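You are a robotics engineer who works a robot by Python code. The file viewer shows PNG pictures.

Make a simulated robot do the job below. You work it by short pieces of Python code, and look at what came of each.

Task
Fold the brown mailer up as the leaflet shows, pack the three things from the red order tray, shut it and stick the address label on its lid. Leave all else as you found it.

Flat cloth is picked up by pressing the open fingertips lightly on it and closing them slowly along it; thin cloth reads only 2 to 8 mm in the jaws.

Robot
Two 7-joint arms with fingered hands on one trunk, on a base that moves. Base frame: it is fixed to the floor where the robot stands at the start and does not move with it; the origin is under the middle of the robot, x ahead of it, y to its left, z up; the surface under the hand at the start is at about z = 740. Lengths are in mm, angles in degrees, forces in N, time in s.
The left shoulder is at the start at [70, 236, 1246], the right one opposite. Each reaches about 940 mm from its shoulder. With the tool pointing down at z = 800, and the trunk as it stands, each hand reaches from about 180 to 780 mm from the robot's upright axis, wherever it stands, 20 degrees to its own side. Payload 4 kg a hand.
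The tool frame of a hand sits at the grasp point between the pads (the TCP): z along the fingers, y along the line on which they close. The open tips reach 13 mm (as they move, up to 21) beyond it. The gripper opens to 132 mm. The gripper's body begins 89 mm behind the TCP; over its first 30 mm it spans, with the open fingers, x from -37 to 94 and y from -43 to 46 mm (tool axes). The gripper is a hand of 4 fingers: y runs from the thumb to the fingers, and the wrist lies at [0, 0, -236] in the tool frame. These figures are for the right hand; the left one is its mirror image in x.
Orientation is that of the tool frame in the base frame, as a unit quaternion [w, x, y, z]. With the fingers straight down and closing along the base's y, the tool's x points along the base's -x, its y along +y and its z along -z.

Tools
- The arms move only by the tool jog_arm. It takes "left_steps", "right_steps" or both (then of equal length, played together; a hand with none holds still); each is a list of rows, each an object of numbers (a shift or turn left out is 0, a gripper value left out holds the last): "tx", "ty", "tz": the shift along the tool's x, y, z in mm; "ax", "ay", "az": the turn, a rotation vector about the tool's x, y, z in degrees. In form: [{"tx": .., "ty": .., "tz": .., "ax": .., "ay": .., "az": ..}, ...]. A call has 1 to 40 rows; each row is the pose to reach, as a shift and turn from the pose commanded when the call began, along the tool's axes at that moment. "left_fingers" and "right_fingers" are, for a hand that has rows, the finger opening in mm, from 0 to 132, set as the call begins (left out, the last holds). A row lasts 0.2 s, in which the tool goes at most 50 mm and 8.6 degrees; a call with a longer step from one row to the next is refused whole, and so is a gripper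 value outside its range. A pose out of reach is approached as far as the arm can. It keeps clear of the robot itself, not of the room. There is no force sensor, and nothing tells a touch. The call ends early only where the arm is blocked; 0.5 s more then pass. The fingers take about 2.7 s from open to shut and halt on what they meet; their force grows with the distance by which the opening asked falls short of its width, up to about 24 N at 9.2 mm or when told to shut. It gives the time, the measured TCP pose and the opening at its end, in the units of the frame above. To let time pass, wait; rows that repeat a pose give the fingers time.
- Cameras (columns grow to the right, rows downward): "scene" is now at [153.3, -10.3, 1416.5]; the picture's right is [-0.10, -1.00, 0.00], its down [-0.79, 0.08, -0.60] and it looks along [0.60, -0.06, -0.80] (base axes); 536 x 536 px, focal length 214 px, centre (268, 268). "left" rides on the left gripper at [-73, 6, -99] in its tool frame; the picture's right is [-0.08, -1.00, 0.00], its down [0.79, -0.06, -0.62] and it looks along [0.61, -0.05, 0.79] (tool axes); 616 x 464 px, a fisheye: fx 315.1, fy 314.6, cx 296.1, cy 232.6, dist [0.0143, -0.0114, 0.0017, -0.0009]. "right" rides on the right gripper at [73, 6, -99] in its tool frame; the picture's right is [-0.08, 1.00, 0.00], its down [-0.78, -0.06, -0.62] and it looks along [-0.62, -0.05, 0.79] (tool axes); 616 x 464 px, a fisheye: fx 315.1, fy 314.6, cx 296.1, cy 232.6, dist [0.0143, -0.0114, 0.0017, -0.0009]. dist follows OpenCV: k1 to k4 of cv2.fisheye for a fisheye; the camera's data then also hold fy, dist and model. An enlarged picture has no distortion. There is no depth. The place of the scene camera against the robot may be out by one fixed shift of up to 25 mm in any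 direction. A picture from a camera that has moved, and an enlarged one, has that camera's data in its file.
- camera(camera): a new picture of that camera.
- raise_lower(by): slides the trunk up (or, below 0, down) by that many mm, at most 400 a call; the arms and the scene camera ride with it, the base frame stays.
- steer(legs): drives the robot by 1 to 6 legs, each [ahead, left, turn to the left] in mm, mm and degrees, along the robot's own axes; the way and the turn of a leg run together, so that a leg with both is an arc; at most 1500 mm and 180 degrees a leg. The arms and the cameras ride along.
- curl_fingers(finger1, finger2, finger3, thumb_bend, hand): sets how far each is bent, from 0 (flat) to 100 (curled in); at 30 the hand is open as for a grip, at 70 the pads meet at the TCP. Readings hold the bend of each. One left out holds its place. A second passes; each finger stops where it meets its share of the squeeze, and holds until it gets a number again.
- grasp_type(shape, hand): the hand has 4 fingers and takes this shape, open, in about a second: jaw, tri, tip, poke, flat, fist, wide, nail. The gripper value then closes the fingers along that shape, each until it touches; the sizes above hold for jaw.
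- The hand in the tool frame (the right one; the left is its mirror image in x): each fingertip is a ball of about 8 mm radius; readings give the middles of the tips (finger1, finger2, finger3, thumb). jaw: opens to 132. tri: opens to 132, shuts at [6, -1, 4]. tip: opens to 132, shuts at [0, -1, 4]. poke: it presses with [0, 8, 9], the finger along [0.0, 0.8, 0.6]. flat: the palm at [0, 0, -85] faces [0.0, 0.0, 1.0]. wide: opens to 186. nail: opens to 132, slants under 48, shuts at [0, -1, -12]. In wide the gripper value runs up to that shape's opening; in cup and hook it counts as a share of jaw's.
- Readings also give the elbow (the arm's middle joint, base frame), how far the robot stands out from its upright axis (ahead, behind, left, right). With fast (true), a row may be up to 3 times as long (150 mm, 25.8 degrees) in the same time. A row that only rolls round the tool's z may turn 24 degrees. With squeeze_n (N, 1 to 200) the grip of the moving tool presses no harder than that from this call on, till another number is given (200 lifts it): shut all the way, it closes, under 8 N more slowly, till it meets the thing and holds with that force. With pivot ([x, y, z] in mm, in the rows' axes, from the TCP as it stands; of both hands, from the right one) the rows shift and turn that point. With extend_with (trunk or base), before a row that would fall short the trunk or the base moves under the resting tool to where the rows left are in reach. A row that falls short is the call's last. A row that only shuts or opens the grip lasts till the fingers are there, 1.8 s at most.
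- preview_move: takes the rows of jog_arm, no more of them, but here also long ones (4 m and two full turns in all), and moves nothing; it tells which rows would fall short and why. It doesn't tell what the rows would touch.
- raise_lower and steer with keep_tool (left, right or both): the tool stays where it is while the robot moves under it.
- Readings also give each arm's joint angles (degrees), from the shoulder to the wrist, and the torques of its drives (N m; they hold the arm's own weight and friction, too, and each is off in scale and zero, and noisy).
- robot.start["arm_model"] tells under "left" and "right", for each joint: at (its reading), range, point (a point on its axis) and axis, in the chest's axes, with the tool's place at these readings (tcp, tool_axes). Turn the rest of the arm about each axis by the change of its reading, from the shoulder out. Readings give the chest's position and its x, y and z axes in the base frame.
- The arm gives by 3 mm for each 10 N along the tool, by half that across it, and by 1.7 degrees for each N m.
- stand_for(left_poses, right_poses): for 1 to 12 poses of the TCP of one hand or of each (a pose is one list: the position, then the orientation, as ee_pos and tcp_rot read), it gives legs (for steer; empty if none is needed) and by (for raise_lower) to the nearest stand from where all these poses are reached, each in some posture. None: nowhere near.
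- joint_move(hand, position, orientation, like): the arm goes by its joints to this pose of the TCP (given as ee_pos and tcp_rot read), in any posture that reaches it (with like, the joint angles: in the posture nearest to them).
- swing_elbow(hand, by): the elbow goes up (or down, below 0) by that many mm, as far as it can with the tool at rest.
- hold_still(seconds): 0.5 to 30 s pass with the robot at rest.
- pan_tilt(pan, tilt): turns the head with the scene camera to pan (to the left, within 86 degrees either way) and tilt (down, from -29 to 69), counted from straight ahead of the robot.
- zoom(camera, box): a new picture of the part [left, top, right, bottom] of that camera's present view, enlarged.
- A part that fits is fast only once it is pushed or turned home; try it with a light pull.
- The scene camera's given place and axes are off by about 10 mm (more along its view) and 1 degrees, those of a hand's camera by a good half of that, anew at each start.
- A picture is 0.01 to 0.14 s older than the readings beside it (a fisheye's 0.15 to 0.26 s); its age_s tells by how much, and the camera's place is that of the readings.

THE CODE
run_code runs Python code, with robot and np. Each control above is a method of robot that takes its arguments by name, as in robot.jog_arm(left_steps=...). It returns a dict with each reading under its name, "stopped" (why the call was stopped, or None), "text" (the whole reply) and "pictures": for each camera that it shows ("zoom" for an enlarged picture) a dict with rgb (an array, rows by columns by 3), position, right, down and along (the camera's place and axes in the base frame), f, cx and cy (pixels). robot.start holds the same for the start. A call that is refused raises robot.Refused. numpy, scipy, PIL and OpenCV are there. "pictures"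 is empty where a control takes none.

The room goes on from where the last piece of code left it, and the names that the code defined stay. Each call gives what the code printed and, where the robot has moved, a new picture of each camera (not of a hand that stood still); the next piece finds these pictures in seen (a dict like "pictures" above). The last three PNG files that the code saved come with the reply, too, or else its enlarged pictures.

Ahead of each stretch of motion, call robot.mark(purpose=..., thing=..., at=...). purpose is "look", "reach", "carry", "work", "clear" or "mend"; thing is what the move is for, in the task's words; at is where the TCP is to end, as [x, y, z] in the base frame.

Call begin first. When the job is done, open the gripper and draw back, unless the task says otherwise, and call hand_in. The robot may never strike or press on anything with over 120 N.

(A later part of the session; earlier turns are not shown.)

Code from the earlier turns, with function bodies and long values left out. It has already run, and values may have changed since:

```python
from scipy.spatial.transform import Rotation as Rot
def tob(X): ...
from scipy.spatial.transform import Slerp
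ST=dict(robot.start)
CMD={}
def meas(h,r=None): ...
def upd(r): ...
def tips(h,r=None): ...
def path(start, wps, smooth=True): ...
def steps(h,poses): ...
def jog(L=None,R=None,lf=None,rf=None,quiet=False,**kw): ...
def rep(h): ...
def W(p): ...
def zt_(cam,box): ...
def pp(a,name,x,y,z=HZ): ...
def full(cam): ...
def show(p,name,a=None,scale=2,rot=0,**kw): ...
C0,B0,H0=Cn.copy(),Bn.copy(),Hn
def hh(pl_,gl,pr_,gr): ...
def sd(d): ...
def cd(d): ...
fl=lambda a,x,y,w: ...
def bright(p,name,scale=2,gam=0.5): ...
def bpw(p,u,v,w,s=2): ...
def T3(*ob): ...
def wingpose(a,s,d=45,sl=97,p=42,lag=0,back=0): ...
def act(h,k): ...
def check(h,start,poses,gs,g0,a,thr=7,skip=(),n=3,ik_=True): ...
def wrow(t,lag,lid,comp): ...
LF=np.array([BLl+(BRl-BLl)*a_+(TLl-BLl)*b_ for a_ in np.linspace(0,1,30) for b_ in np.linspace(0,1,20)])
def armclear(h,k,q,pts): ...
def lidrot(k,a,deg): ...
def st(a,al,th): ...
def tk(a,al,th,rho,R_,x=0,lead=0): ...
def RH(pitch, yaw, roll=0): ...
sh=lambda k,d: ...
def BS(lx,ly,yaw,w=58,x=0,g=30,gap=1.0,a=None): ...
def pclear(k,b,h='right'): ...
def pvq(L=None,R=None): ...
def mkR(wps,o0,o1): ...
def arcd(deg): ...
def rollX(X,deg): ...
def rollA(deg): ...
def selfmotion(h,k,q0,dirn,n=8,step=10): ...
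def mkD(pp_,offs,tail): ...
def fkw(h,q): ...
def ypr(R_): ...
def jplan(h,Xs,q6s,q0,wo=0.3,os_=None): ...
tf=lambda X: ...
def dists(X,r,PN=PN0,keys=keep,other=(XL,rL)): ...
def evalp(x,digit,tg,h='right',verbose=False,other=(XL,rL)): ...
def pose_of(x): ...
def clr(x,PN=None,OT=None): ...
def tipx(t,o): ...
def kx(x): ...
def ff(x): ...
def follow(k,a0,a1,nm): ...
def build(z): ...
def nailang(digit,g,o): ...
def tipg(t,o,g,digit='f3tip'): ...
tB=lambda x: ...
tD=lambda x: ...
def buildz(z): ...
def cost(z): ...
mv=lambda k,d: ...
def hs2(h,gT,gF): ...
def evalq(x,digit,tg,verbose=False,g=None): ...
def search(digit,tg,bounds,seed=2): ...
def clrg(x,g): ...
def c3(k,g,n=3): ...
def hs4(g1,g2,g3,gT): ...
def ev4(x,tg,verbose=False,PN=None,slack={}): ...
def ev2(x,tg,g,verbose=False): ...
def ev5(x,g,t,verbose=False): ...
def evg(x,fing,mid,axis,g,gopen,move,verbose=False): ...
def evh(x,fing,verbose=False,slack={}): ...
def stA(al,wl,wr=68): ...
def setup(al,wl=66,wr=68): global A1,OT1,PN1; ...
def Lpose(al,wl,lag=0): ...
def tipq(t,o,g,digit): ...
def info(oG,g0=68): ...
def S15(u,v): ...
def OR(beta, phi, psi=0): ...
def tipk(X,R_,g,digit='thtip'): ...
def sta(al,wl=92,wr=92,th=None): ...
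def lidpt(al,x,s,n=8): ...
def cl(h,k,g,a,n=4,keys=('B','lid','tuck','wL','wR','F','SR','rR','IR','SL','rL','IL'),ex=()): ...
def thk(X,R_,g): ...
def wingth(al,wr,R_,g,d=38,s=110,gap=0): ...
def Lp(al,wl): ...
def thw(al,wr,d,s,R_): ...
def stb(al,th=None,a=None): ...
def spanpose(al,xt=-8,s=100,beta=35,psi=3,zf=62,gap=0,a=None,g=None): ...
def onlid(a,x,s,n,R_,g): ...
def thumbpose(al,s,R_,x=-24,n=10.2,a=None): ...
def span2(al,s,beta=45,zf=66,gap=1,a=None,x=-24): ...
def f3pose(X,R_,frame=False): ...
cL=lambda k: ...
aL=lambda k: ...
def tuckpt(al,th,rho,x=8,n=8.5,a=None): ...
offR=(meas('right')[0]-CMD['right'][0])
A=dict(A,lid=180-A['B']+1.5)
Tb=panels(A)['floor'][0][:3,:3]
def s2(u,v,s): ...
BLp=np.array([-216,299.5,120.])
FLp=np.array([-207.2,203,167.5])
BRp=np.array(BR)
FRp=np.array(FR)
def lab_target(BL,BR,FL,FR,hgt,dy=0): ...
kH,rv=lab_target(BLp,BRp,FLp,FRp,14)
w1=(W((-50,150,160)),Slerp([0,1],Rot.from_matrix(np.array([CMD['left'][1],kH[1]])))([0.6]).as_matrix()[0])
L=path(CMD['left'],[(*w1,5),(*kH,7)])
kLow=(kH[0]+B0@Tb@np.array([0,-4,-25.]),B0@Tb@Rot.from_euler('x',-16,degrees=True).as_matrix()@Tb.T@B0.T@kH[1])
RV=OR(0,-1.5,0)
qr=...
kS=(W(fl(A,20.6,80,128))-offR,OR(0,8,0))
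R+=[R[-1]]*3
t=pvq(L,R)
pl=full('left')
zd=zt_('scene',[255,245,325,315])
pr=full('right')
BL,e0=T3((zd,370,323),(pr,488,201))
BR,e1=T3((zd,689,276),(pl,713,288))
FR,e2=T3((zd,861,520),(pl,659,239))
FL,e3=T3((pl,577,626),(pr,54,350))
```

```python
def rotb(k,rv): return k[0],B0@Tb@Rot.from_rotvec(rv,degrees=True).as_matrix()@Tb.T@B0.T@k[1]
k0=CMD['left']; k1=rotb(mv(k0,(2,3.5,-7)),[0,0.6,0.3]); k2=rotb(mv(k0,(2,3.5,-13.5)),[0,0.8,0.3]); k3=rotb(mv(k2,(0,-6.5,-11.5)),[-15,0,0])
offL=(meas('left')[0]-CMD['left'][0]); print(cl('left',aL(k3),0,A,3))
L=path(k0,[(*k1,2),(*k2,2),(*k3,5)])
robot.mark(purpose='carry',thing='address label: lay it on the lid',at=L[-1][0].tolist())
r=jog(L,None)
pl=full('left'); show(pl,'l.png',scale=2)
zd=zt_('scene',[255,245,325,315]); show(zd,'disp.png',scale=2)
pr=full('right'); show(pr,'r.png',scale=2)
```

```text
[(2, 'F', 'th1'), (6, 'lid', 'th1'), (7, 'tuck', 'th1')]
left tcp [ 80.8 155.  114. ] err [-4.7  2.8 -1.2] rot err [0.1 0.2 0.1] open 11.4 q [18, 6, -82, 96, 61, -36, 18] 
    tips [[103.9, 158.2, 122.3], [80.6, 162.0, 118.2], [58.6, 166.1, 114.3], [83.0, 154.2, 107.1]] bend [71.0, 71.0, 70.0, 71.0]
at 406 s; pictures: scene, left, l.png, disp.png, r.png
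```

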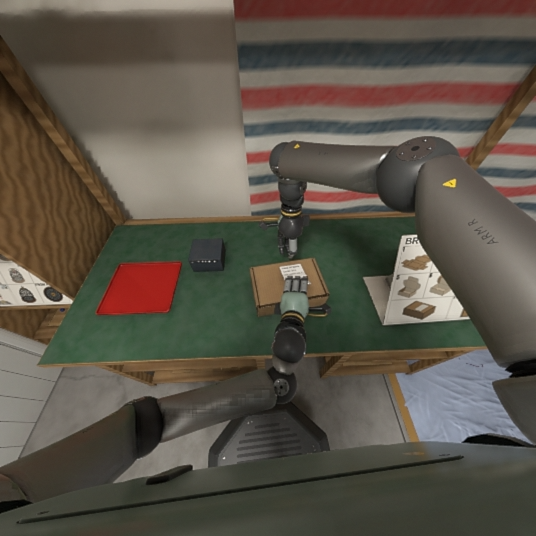

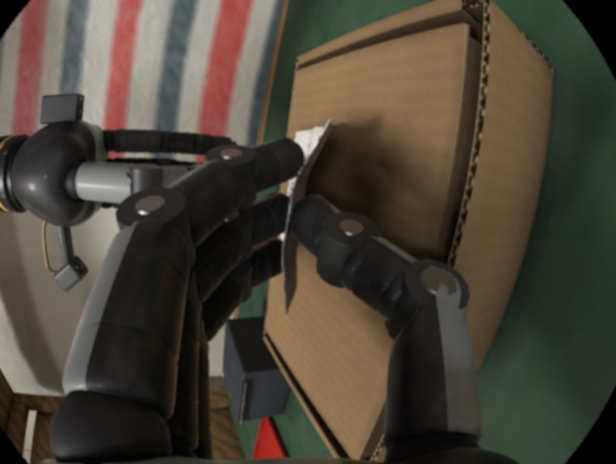

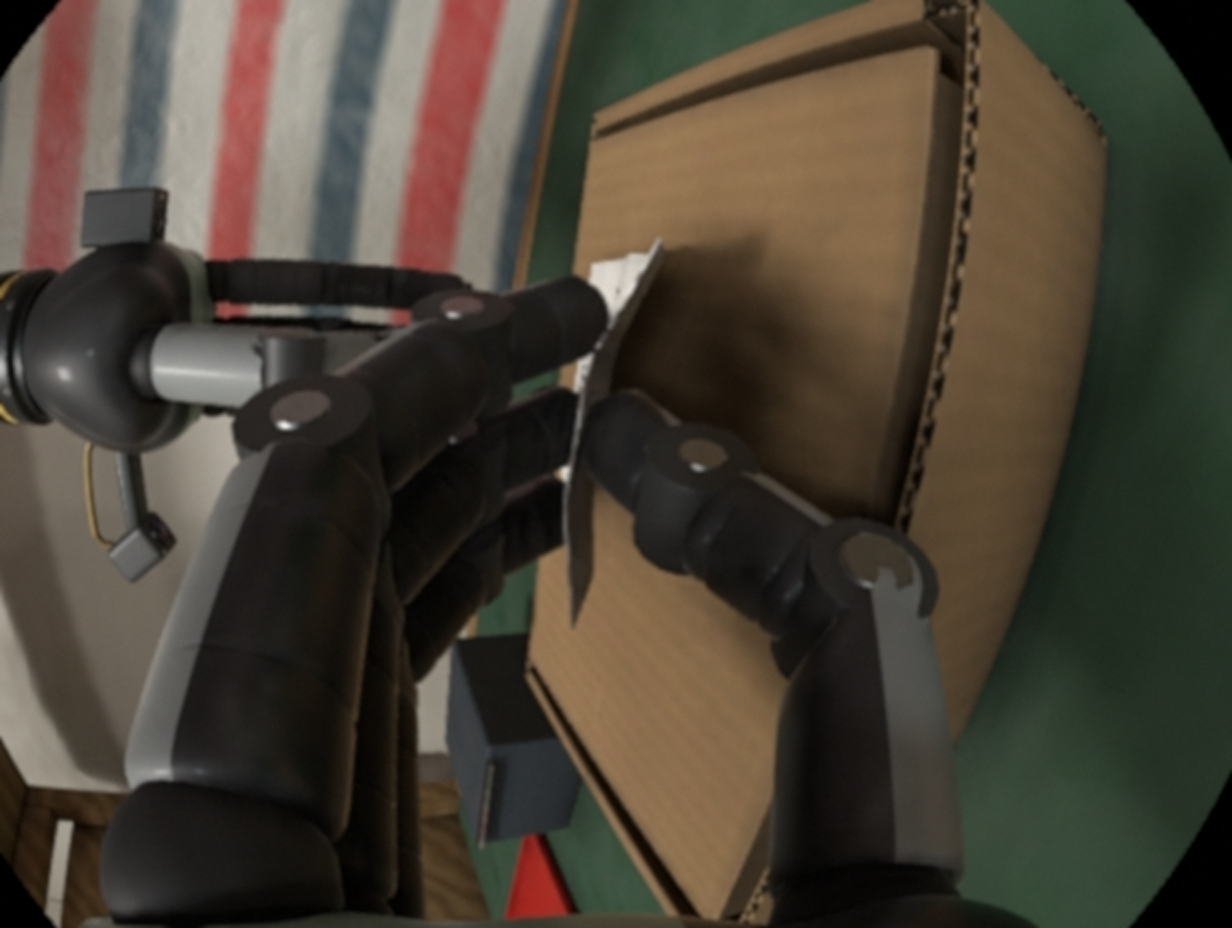

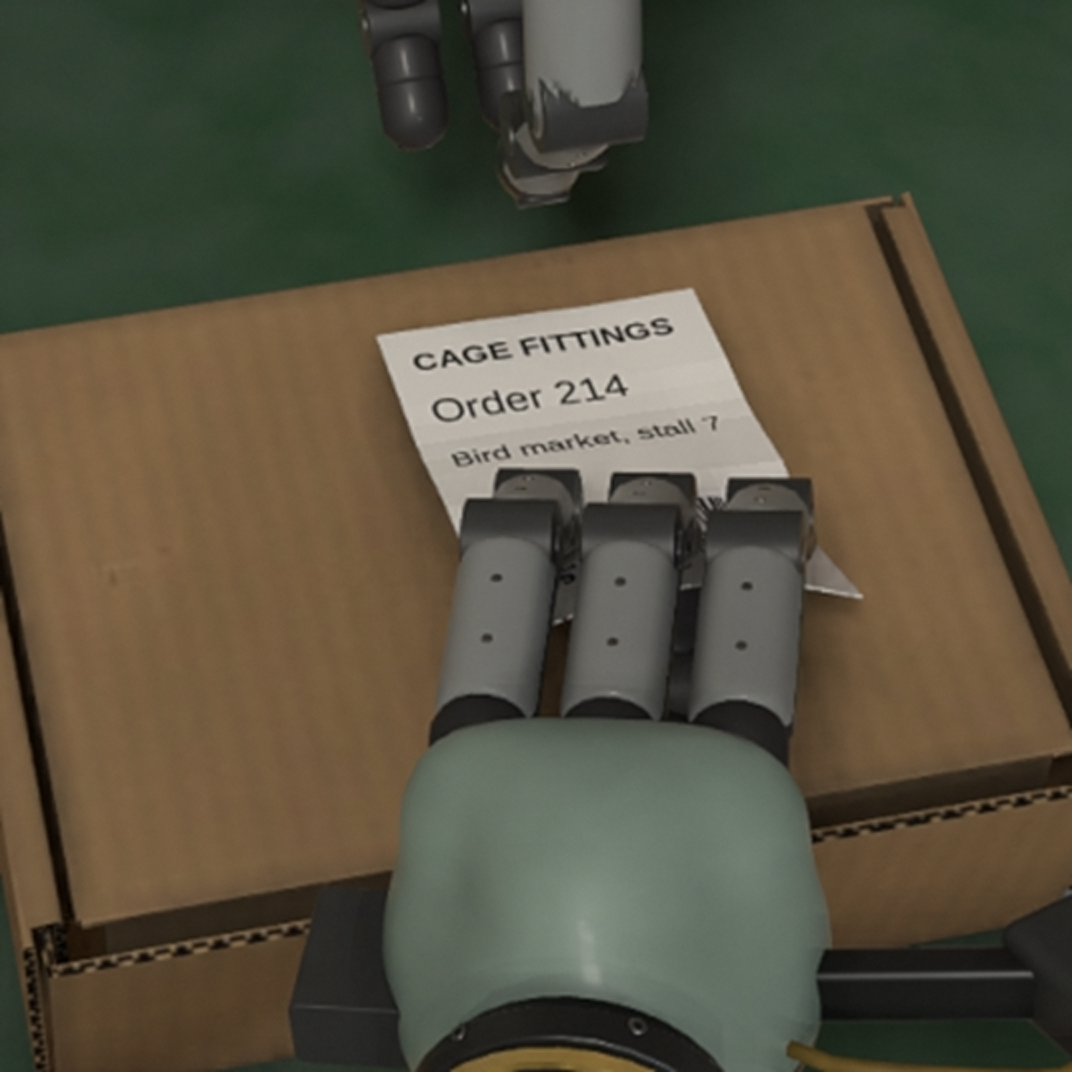

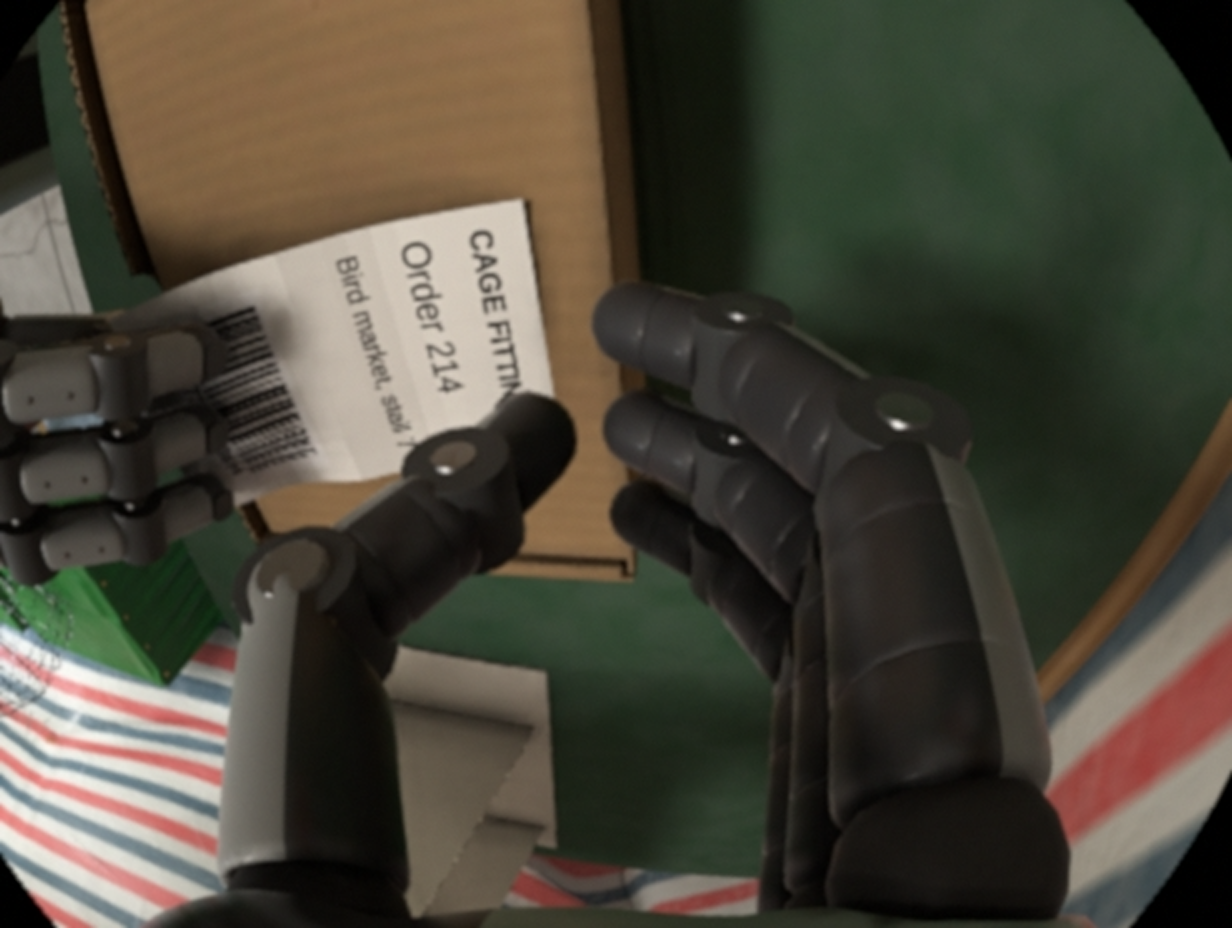

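```python
BL,e0=T3((zd,376,335),(pr,523,199)); BR,e1=T3((zd,693,289),(pl,592,263)); print(tf(np.array(BL)),e0,tf(np.array(BR)),e1)
TR=np.array(ST['right_fingertips'],float); print(TR); offR=(meas('right')[0]-CMD['right'][0])
def pat(x,y,h,phi=-1.5):
    # middle fingertip's centre over box point x,y; h = gap of the pad to the lid
    R_=OR(0,phi,0); z=77.8-(57.7-y)*0.0265; return W(fl(A,x,y,z+8+h-0.3))-R_@TR[1]-offR,R_
for phi in (8,12):
    k=pat(20.6,49,-3,phi); print(phi,hh(meas('left'),0,(k[0]+offR,k[1]),5),pvq(None,[k]),tf(tob(k[0]+offR+TR@k[1].T)).tolist())
```

```text
[-16.1  60.3  78.6] [0.3, 0.3] [59.3 58.8 79.5] [0.0, 0.0]
[[ 22.7  10.6   4.4]
 [  0.    9.2   4.9]
 [-22.6  10.6   5.2]
 [  0.  -12.    4.4]]
8 ('f20', 'th2', 17) every row is in reach [[-2.1, 50.5, 82.6], [20.6, 49.0, 82.3], [43.2, 50.3, 81.8], [20.6, 28.1, 85.7]]
12 ('f3tip', 'th1', 21) every row is in reach [[-2.1, 50.5, 82.5], [20.6, 49.0, 82.3], [43.2, 50.3, 81.7], [20.6, 28.4, 87.2]]
at 406 s; pictures: scene
```

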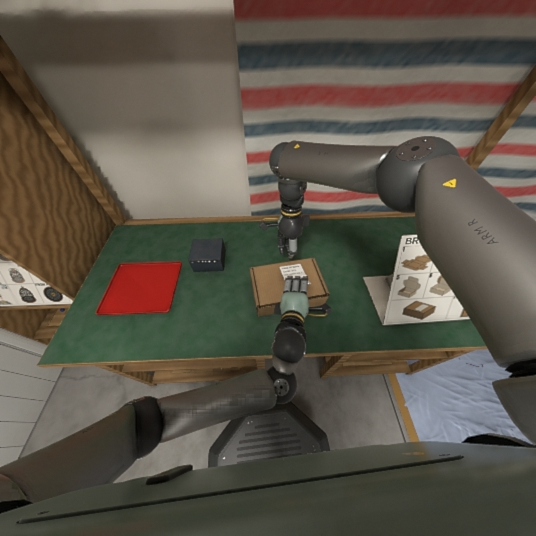

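```python
kA=pat(21.6,50,9,8); kB=pat(21.6,50,-3.2,8)
R=path(CMD['right'],[(*kA,4),(*kB,3)])
robot.mark(purpose='work',thing='address label: press its far end on',at=kB[0].tolist())
r=jog(None,R); print(tf(tob(tips('right'))))
robot.mark(purpose='clear',thing='address label',at=CMD['left'][0].tolist())
r=upd(robot.curl_fingers(finger1=60,finger2=60,finger3=60,hand='left')); rep('left')
pl=full('left'); show(pl,'l.png',scale=1.5)
pr=full('right'); show(pr,'r.png',scale=2)
```

```text
right tcp [ 69.6 230.9  93.3] err [-2.5  0.4  6.8] rot err [ 0.6 -0.3 -0.1] open 4.9 q [93, 13, -119, 66, -70, 19, 139] 
    tips [[46.7, 235.1, 87.7], [68.4, 239.3, 87.2], [90.6, 243.9, 86.9], [71.4, 218.6, 90.5]] bend [69.0, 69.0, 69.0, 69.0]
[[-0.3 48.9 87.4]
 [21.8 49.9 86.9]
 [44.4 51.2 86.6]
 [21.7 28.9 90.2]]
left tcp [ 81.  154.9 114.2] err [-4.6  2.6 -1. ] rot err [0.1 0.2 0.1] open 16.8 q [18, 6, -82, 96, 61, -36, 18] 
    tips [[102.5, 161.4, 129.7], [81.2, 165.2, 127.2], [58.3, 169.1, 121.6], [83.1, 154.0, 107.3]] bend [66.0, 66.0, 66.0, 71.0]
at 409 s; pictures: scene, right, left, l.png, r.png
```

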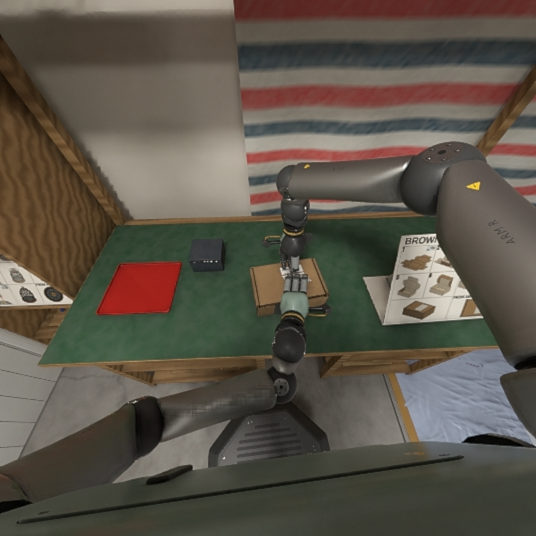

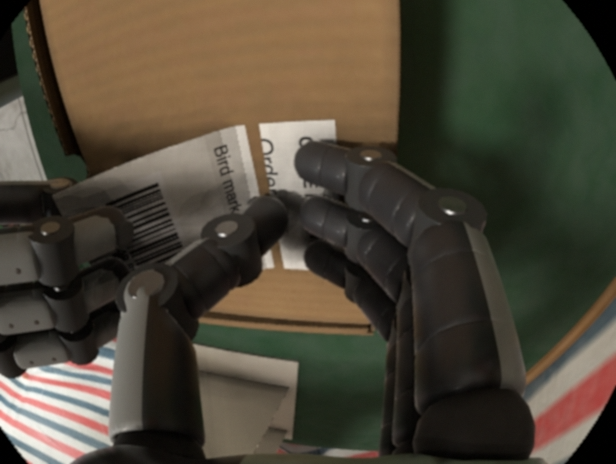

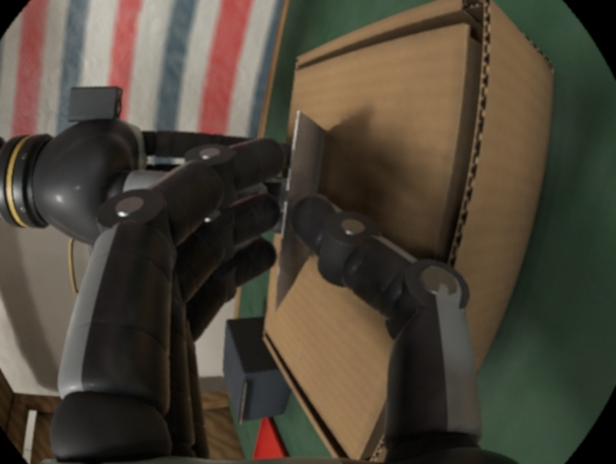

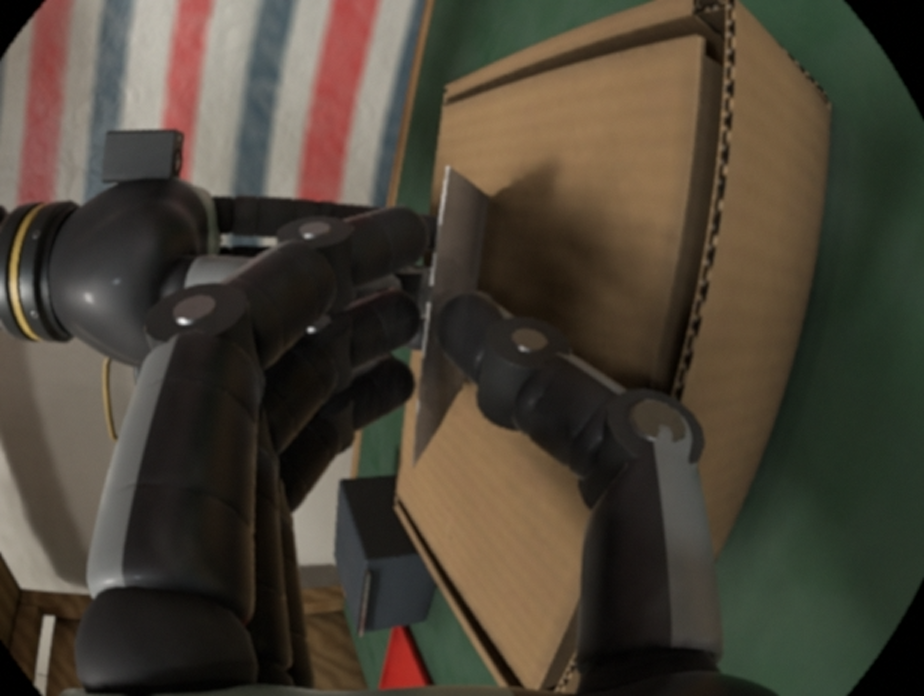

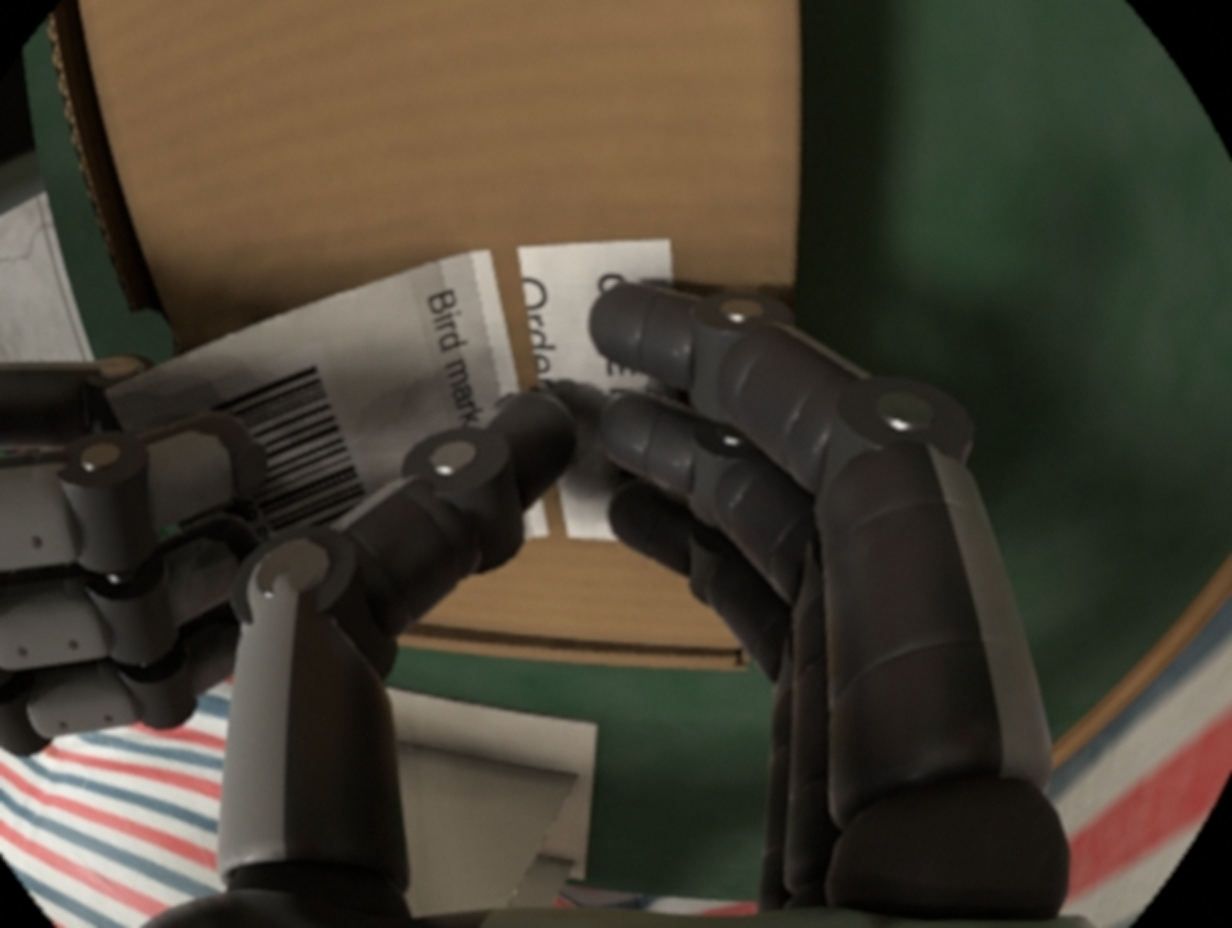

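```python
zz=zt_('right',[190,100,360,290]); bright(zz,'z.png',scale=1.6,gam=0.7)
zd=zt_('scene',[272,255,317,300]); show(zd,'disp.png',scale=1.8)
```

```text
at 409 s; pictures: z.png, disp.png
```

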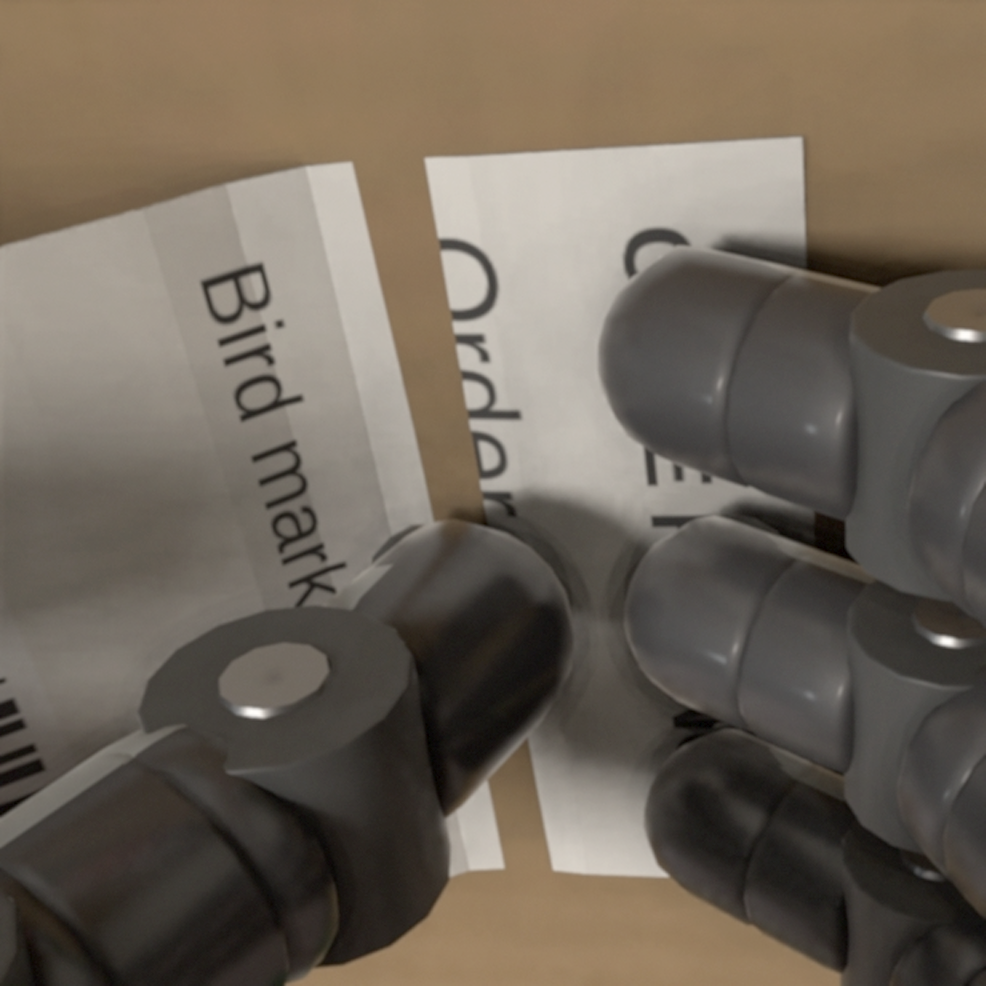

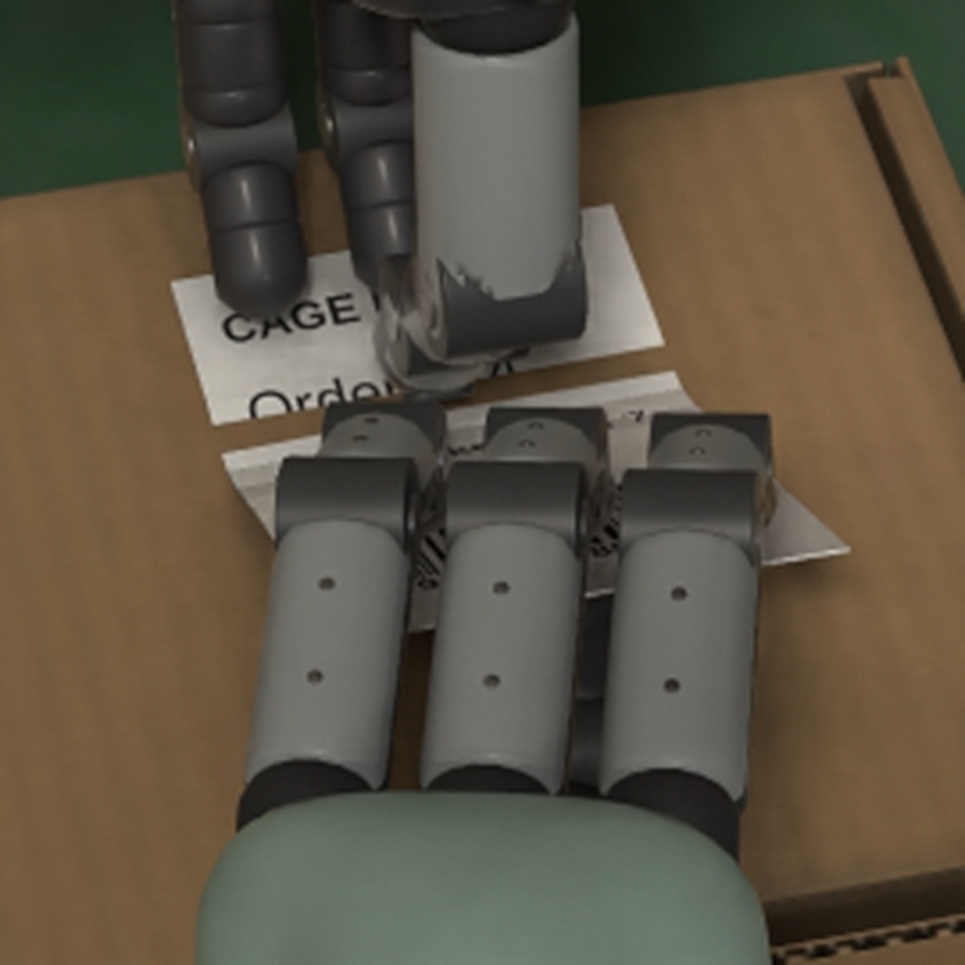

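```python
k0=CMD['left']; k1=mv(k0,(-2,-22,1)); k2=mv(k0,(-14,-62,6)); k3=(W((-110,45,150)),RH(15,-20,262))
L=path(k0,[(*k1,3),(*k2,2),(*k3,5)]); t=pvq(L,None); print(t,steps('left',L),min(cl('left',aL(k),6,A,1) for k in L[3:])); assert 'every row' in t
robot.mark(purpose='clear',thing='address label',at=L[-1][0].tolist())
r=jog(L,None)
pr=full('right'); show(pr,'r.png',scale=2)
zd=zt_('scene',[262,255,322,315]); show(zd,'disp.png',scale=1.8)
```

```text
every row is in reach (np.float64(59.6), np.float64(1.6)) [(14, 'F', 'th0')]
Traceback (most recent call last):
  File "code346", line 4, in <module>
    r=jog(L,None)
  File "code8", line 49, in jog
    r=upd(robot.jog_arm(**kw))
          ~~~~~~~~~~~~~^^^^^^
Refused: row 9 steps farther than a row can; nothing moved
at 409 s; pictures: scene
```

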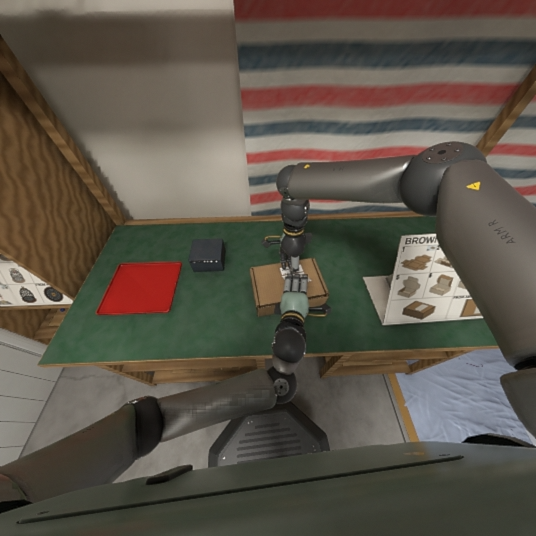

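```python
k2=mv(k0,(-5,-42,3))
L=path(k0,[(*mv(k0,(-1,-14,0.5)),2),(*k2,3)])
robot.mark(purpose='clear',thing='address label',at=L[-1][0].tolist())
r=jog(L,None)
pr=full('right'); show(pr,'r.png',scale=2)
pl=full('left'); show(pl,'l.png',scale=1.5)
zd=zt_('scene',[262,255,322,315]); show(zd,'disp.png',scale=1.8)
```

```text
left tcp [ 82.5 111.6 117.4] err [-4.2  1.7 -0.8] rot err [0.1 0.2 0.1] open 23.8 q [15, 6, -85, 100, 67, -34, 12] 
    tips [[103.0, 120.2, 142.6], [81.4, 124.1, 137.9], [58.7, 129.4, 135.2], [84.7, 110.8, 110.5]] bend [60.0, 61.0, 60.0, 71.0]
at 410 s; pictures: scene, left, r.png, l.png, disp.png
```

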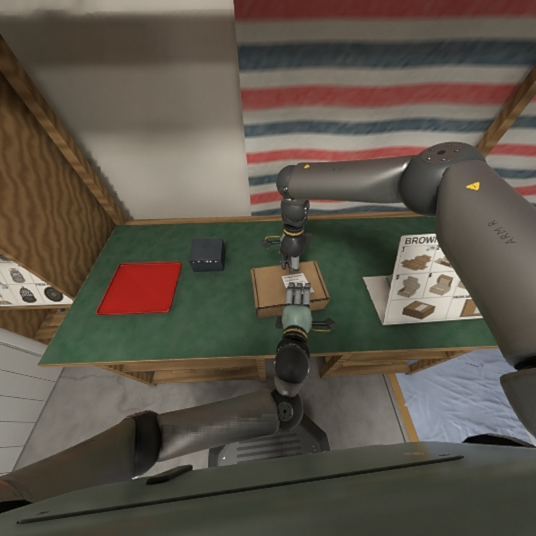

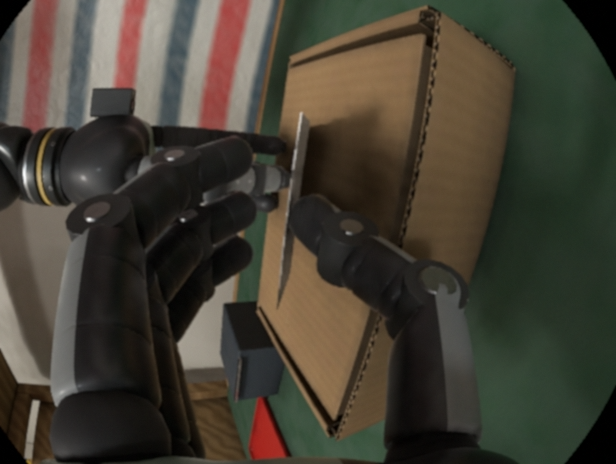

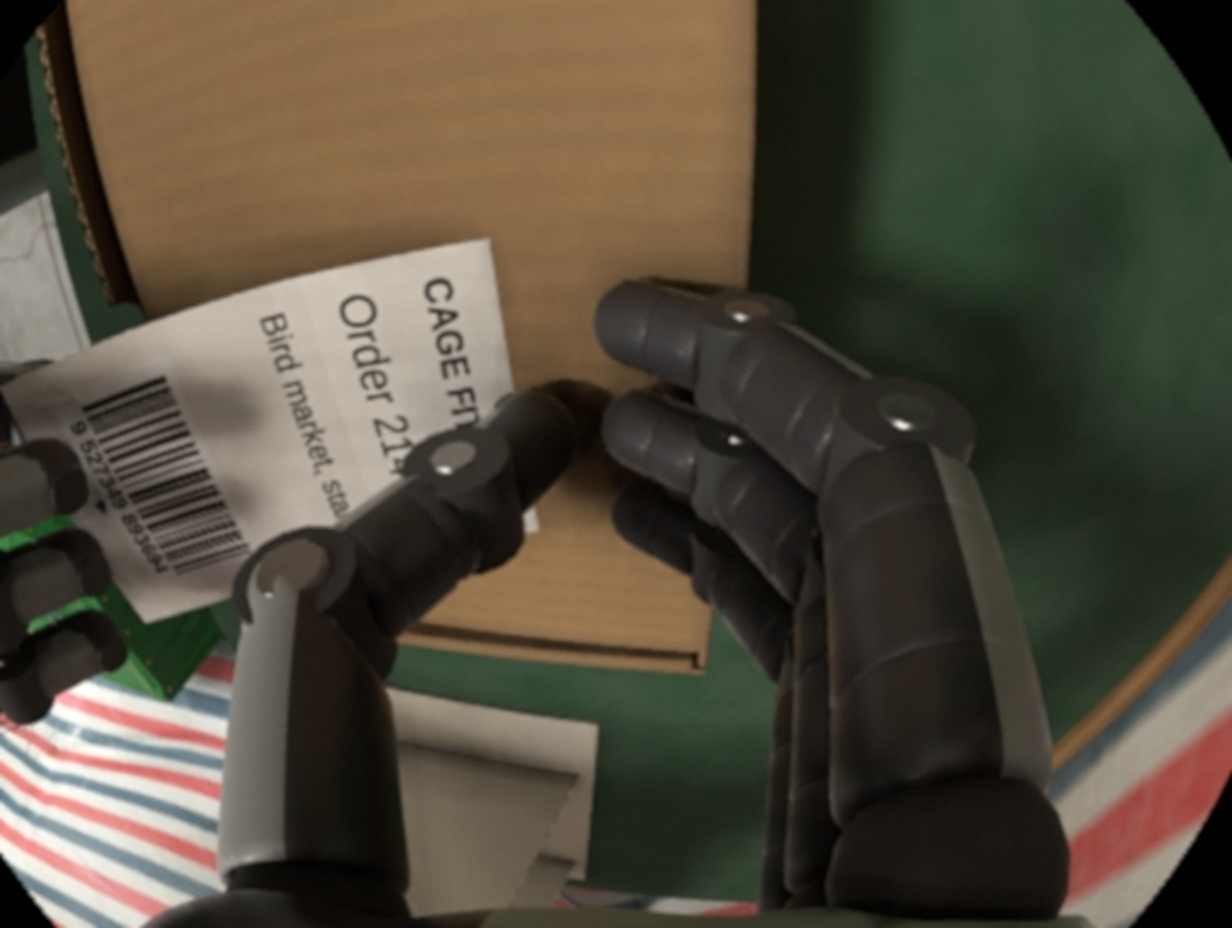

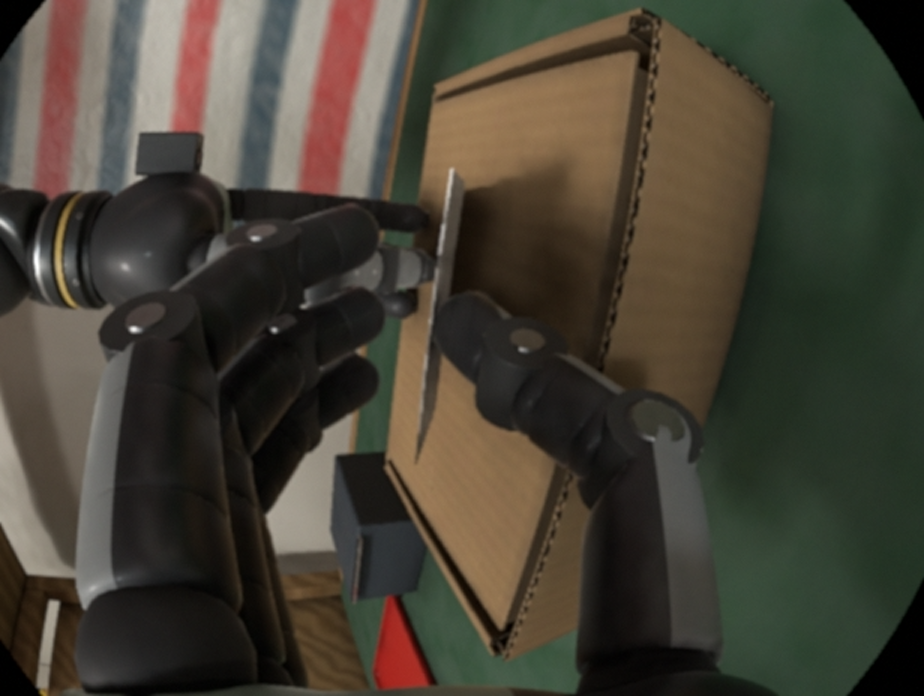

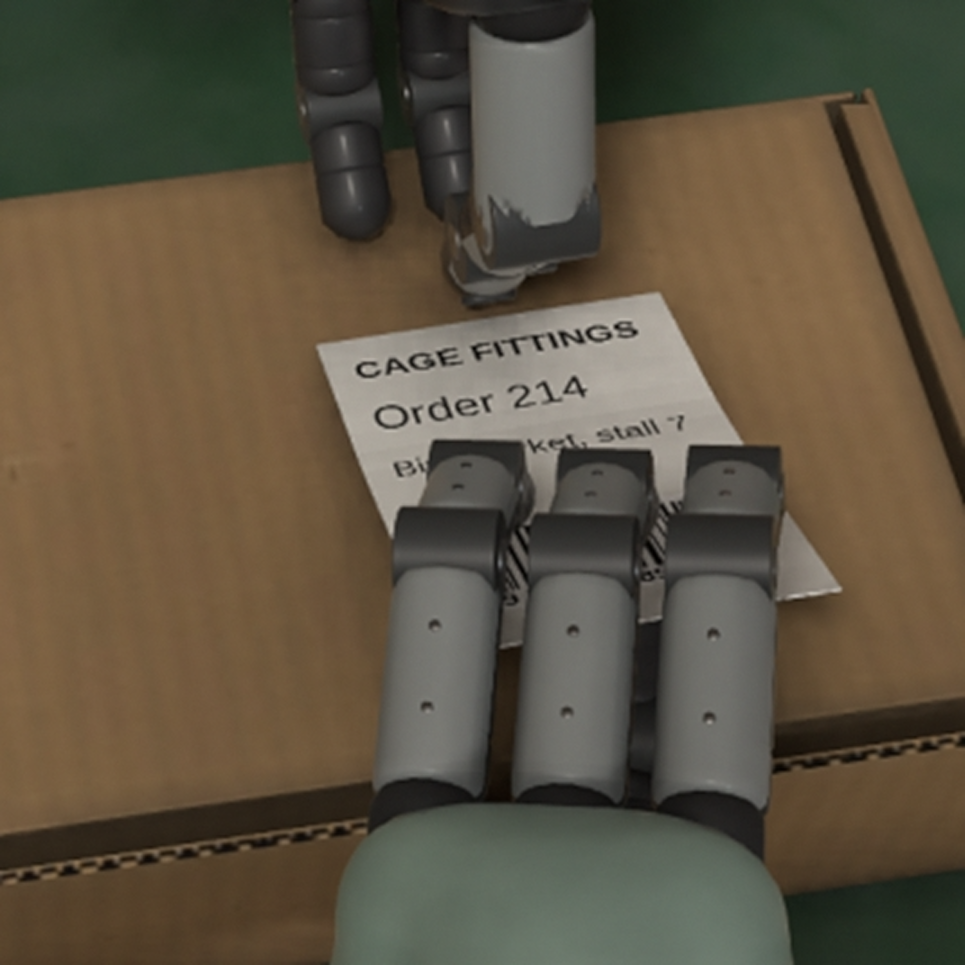

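```python
rep('right'); rep('left')
zs=zt_('scene',[245,255,335,325]); show(zs,'s.png',A,scale=2,names=['lid','F'])
zz=zt_('left',[240,150,360,270]); bright(zz,'z.png',scale=1.6,gam=0.6)
z3=zt_('right',[0,180,130,330]); bright(z3,'z3.png',scale=1.5,gam=0.6)
print(ST['text'] if 'text' in ST else r['text'])
```

```text
right tcp [ 68.4 228.9  92. ] err [-3.7 -1.6  5.5] rot err [ 0.4 -0.3  0.1] open 4.8 q [93, 13, -119, 65, -70, 19, 139] 
    tips [[44.2, 235.2, 85.4], [66.3, 240.0, 85.7], [90.2, 243.4, 85.2], [70.3, 216.6, 89.2]] bend [69.0, 69.0, 68.0, 69.0]
left tcp [ 82.5 111.6 117.4] err [-4.2  1.7 -0.8] rot err [0.1 0.2 0.1] open 23.8 q [15, 6, -85, 100, 67, -34, 12] 
    tips [[103.0, 120.2, 142.6], [81.4, 124.1, 137.9], [58.7, 129.4, 135.2], [84.7, 110.8, 110.5]] bend [60.0, 61.0, 60.0, 71.0]
clock: 410.2
left_ee_pos: [627.5, -242.7, 858.6]
left_tcp_rot: [0.434, 0.475, 0.655, 0.396]
left_gripper_width: 23.8
left_shape: fingers
left_bend: [60.0, 61.0, 60.0, 71.0]
left_fingertips: [[-23.0, 24.0, 5.0], [-0.5, 23.5, 4.9], [22.9, 25.5, 5.1], [-0.9, -7.0, 1.9]]
left_joint angles: [14.6, 5.5, -84.9, 100.3, 66.9, -34.1, 12.0]
left_joint torques: [8.72, -8.29, 2.45, 7.5, 0.16, 1.19, -0.18]
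left_elbow: [185.5, -33.5, 911.9]
right_ee_pos: [731.9, -187.4, 833.2]
right_tcp_rot: [-0.031, 0.502, 0.862, -0.059]
right_gripper_width: 4.8
right_shape: wide
right_bend: [69.0, 69.0, 68.0, 69.0]
right_fingertips: [[23.1, 10.6, 5.1], [0.5, 12.0, 4.7], [-23.6, 11.9, 5.4], [0.0, -12.0, 4.4]]
right_joint angles: [92.9, 12.8, -118.8, 65.4, -70.5, 19.4, 138.8]
right_joint torques: [22.02, -0.03, 4.44, -2.7, 0.18, -0.24, 0.08]
right_elbow: [637.4, -400.1, 1252.7]
left joints allow a turn about the tool's z of: [190.0, -170.0]
trunk travel left (down, up): [-727.0, 213.0]
robot x, y, heading: [138.2, -319.0, 25.0]
stands out: [682.0, 288.0, 306.0, 371.0]
chest position: [143.0, -316.1, 1248.1]
chest axes: [[0.907, 0.421, -0.0022], [-0.421, 0.907, 0.0004], [0.0021, 0.0006, 1.0]]
head pan, tilt: [-5.7, 52.7]
at 410 s; pictures: s.png, z.png, z3.png
```

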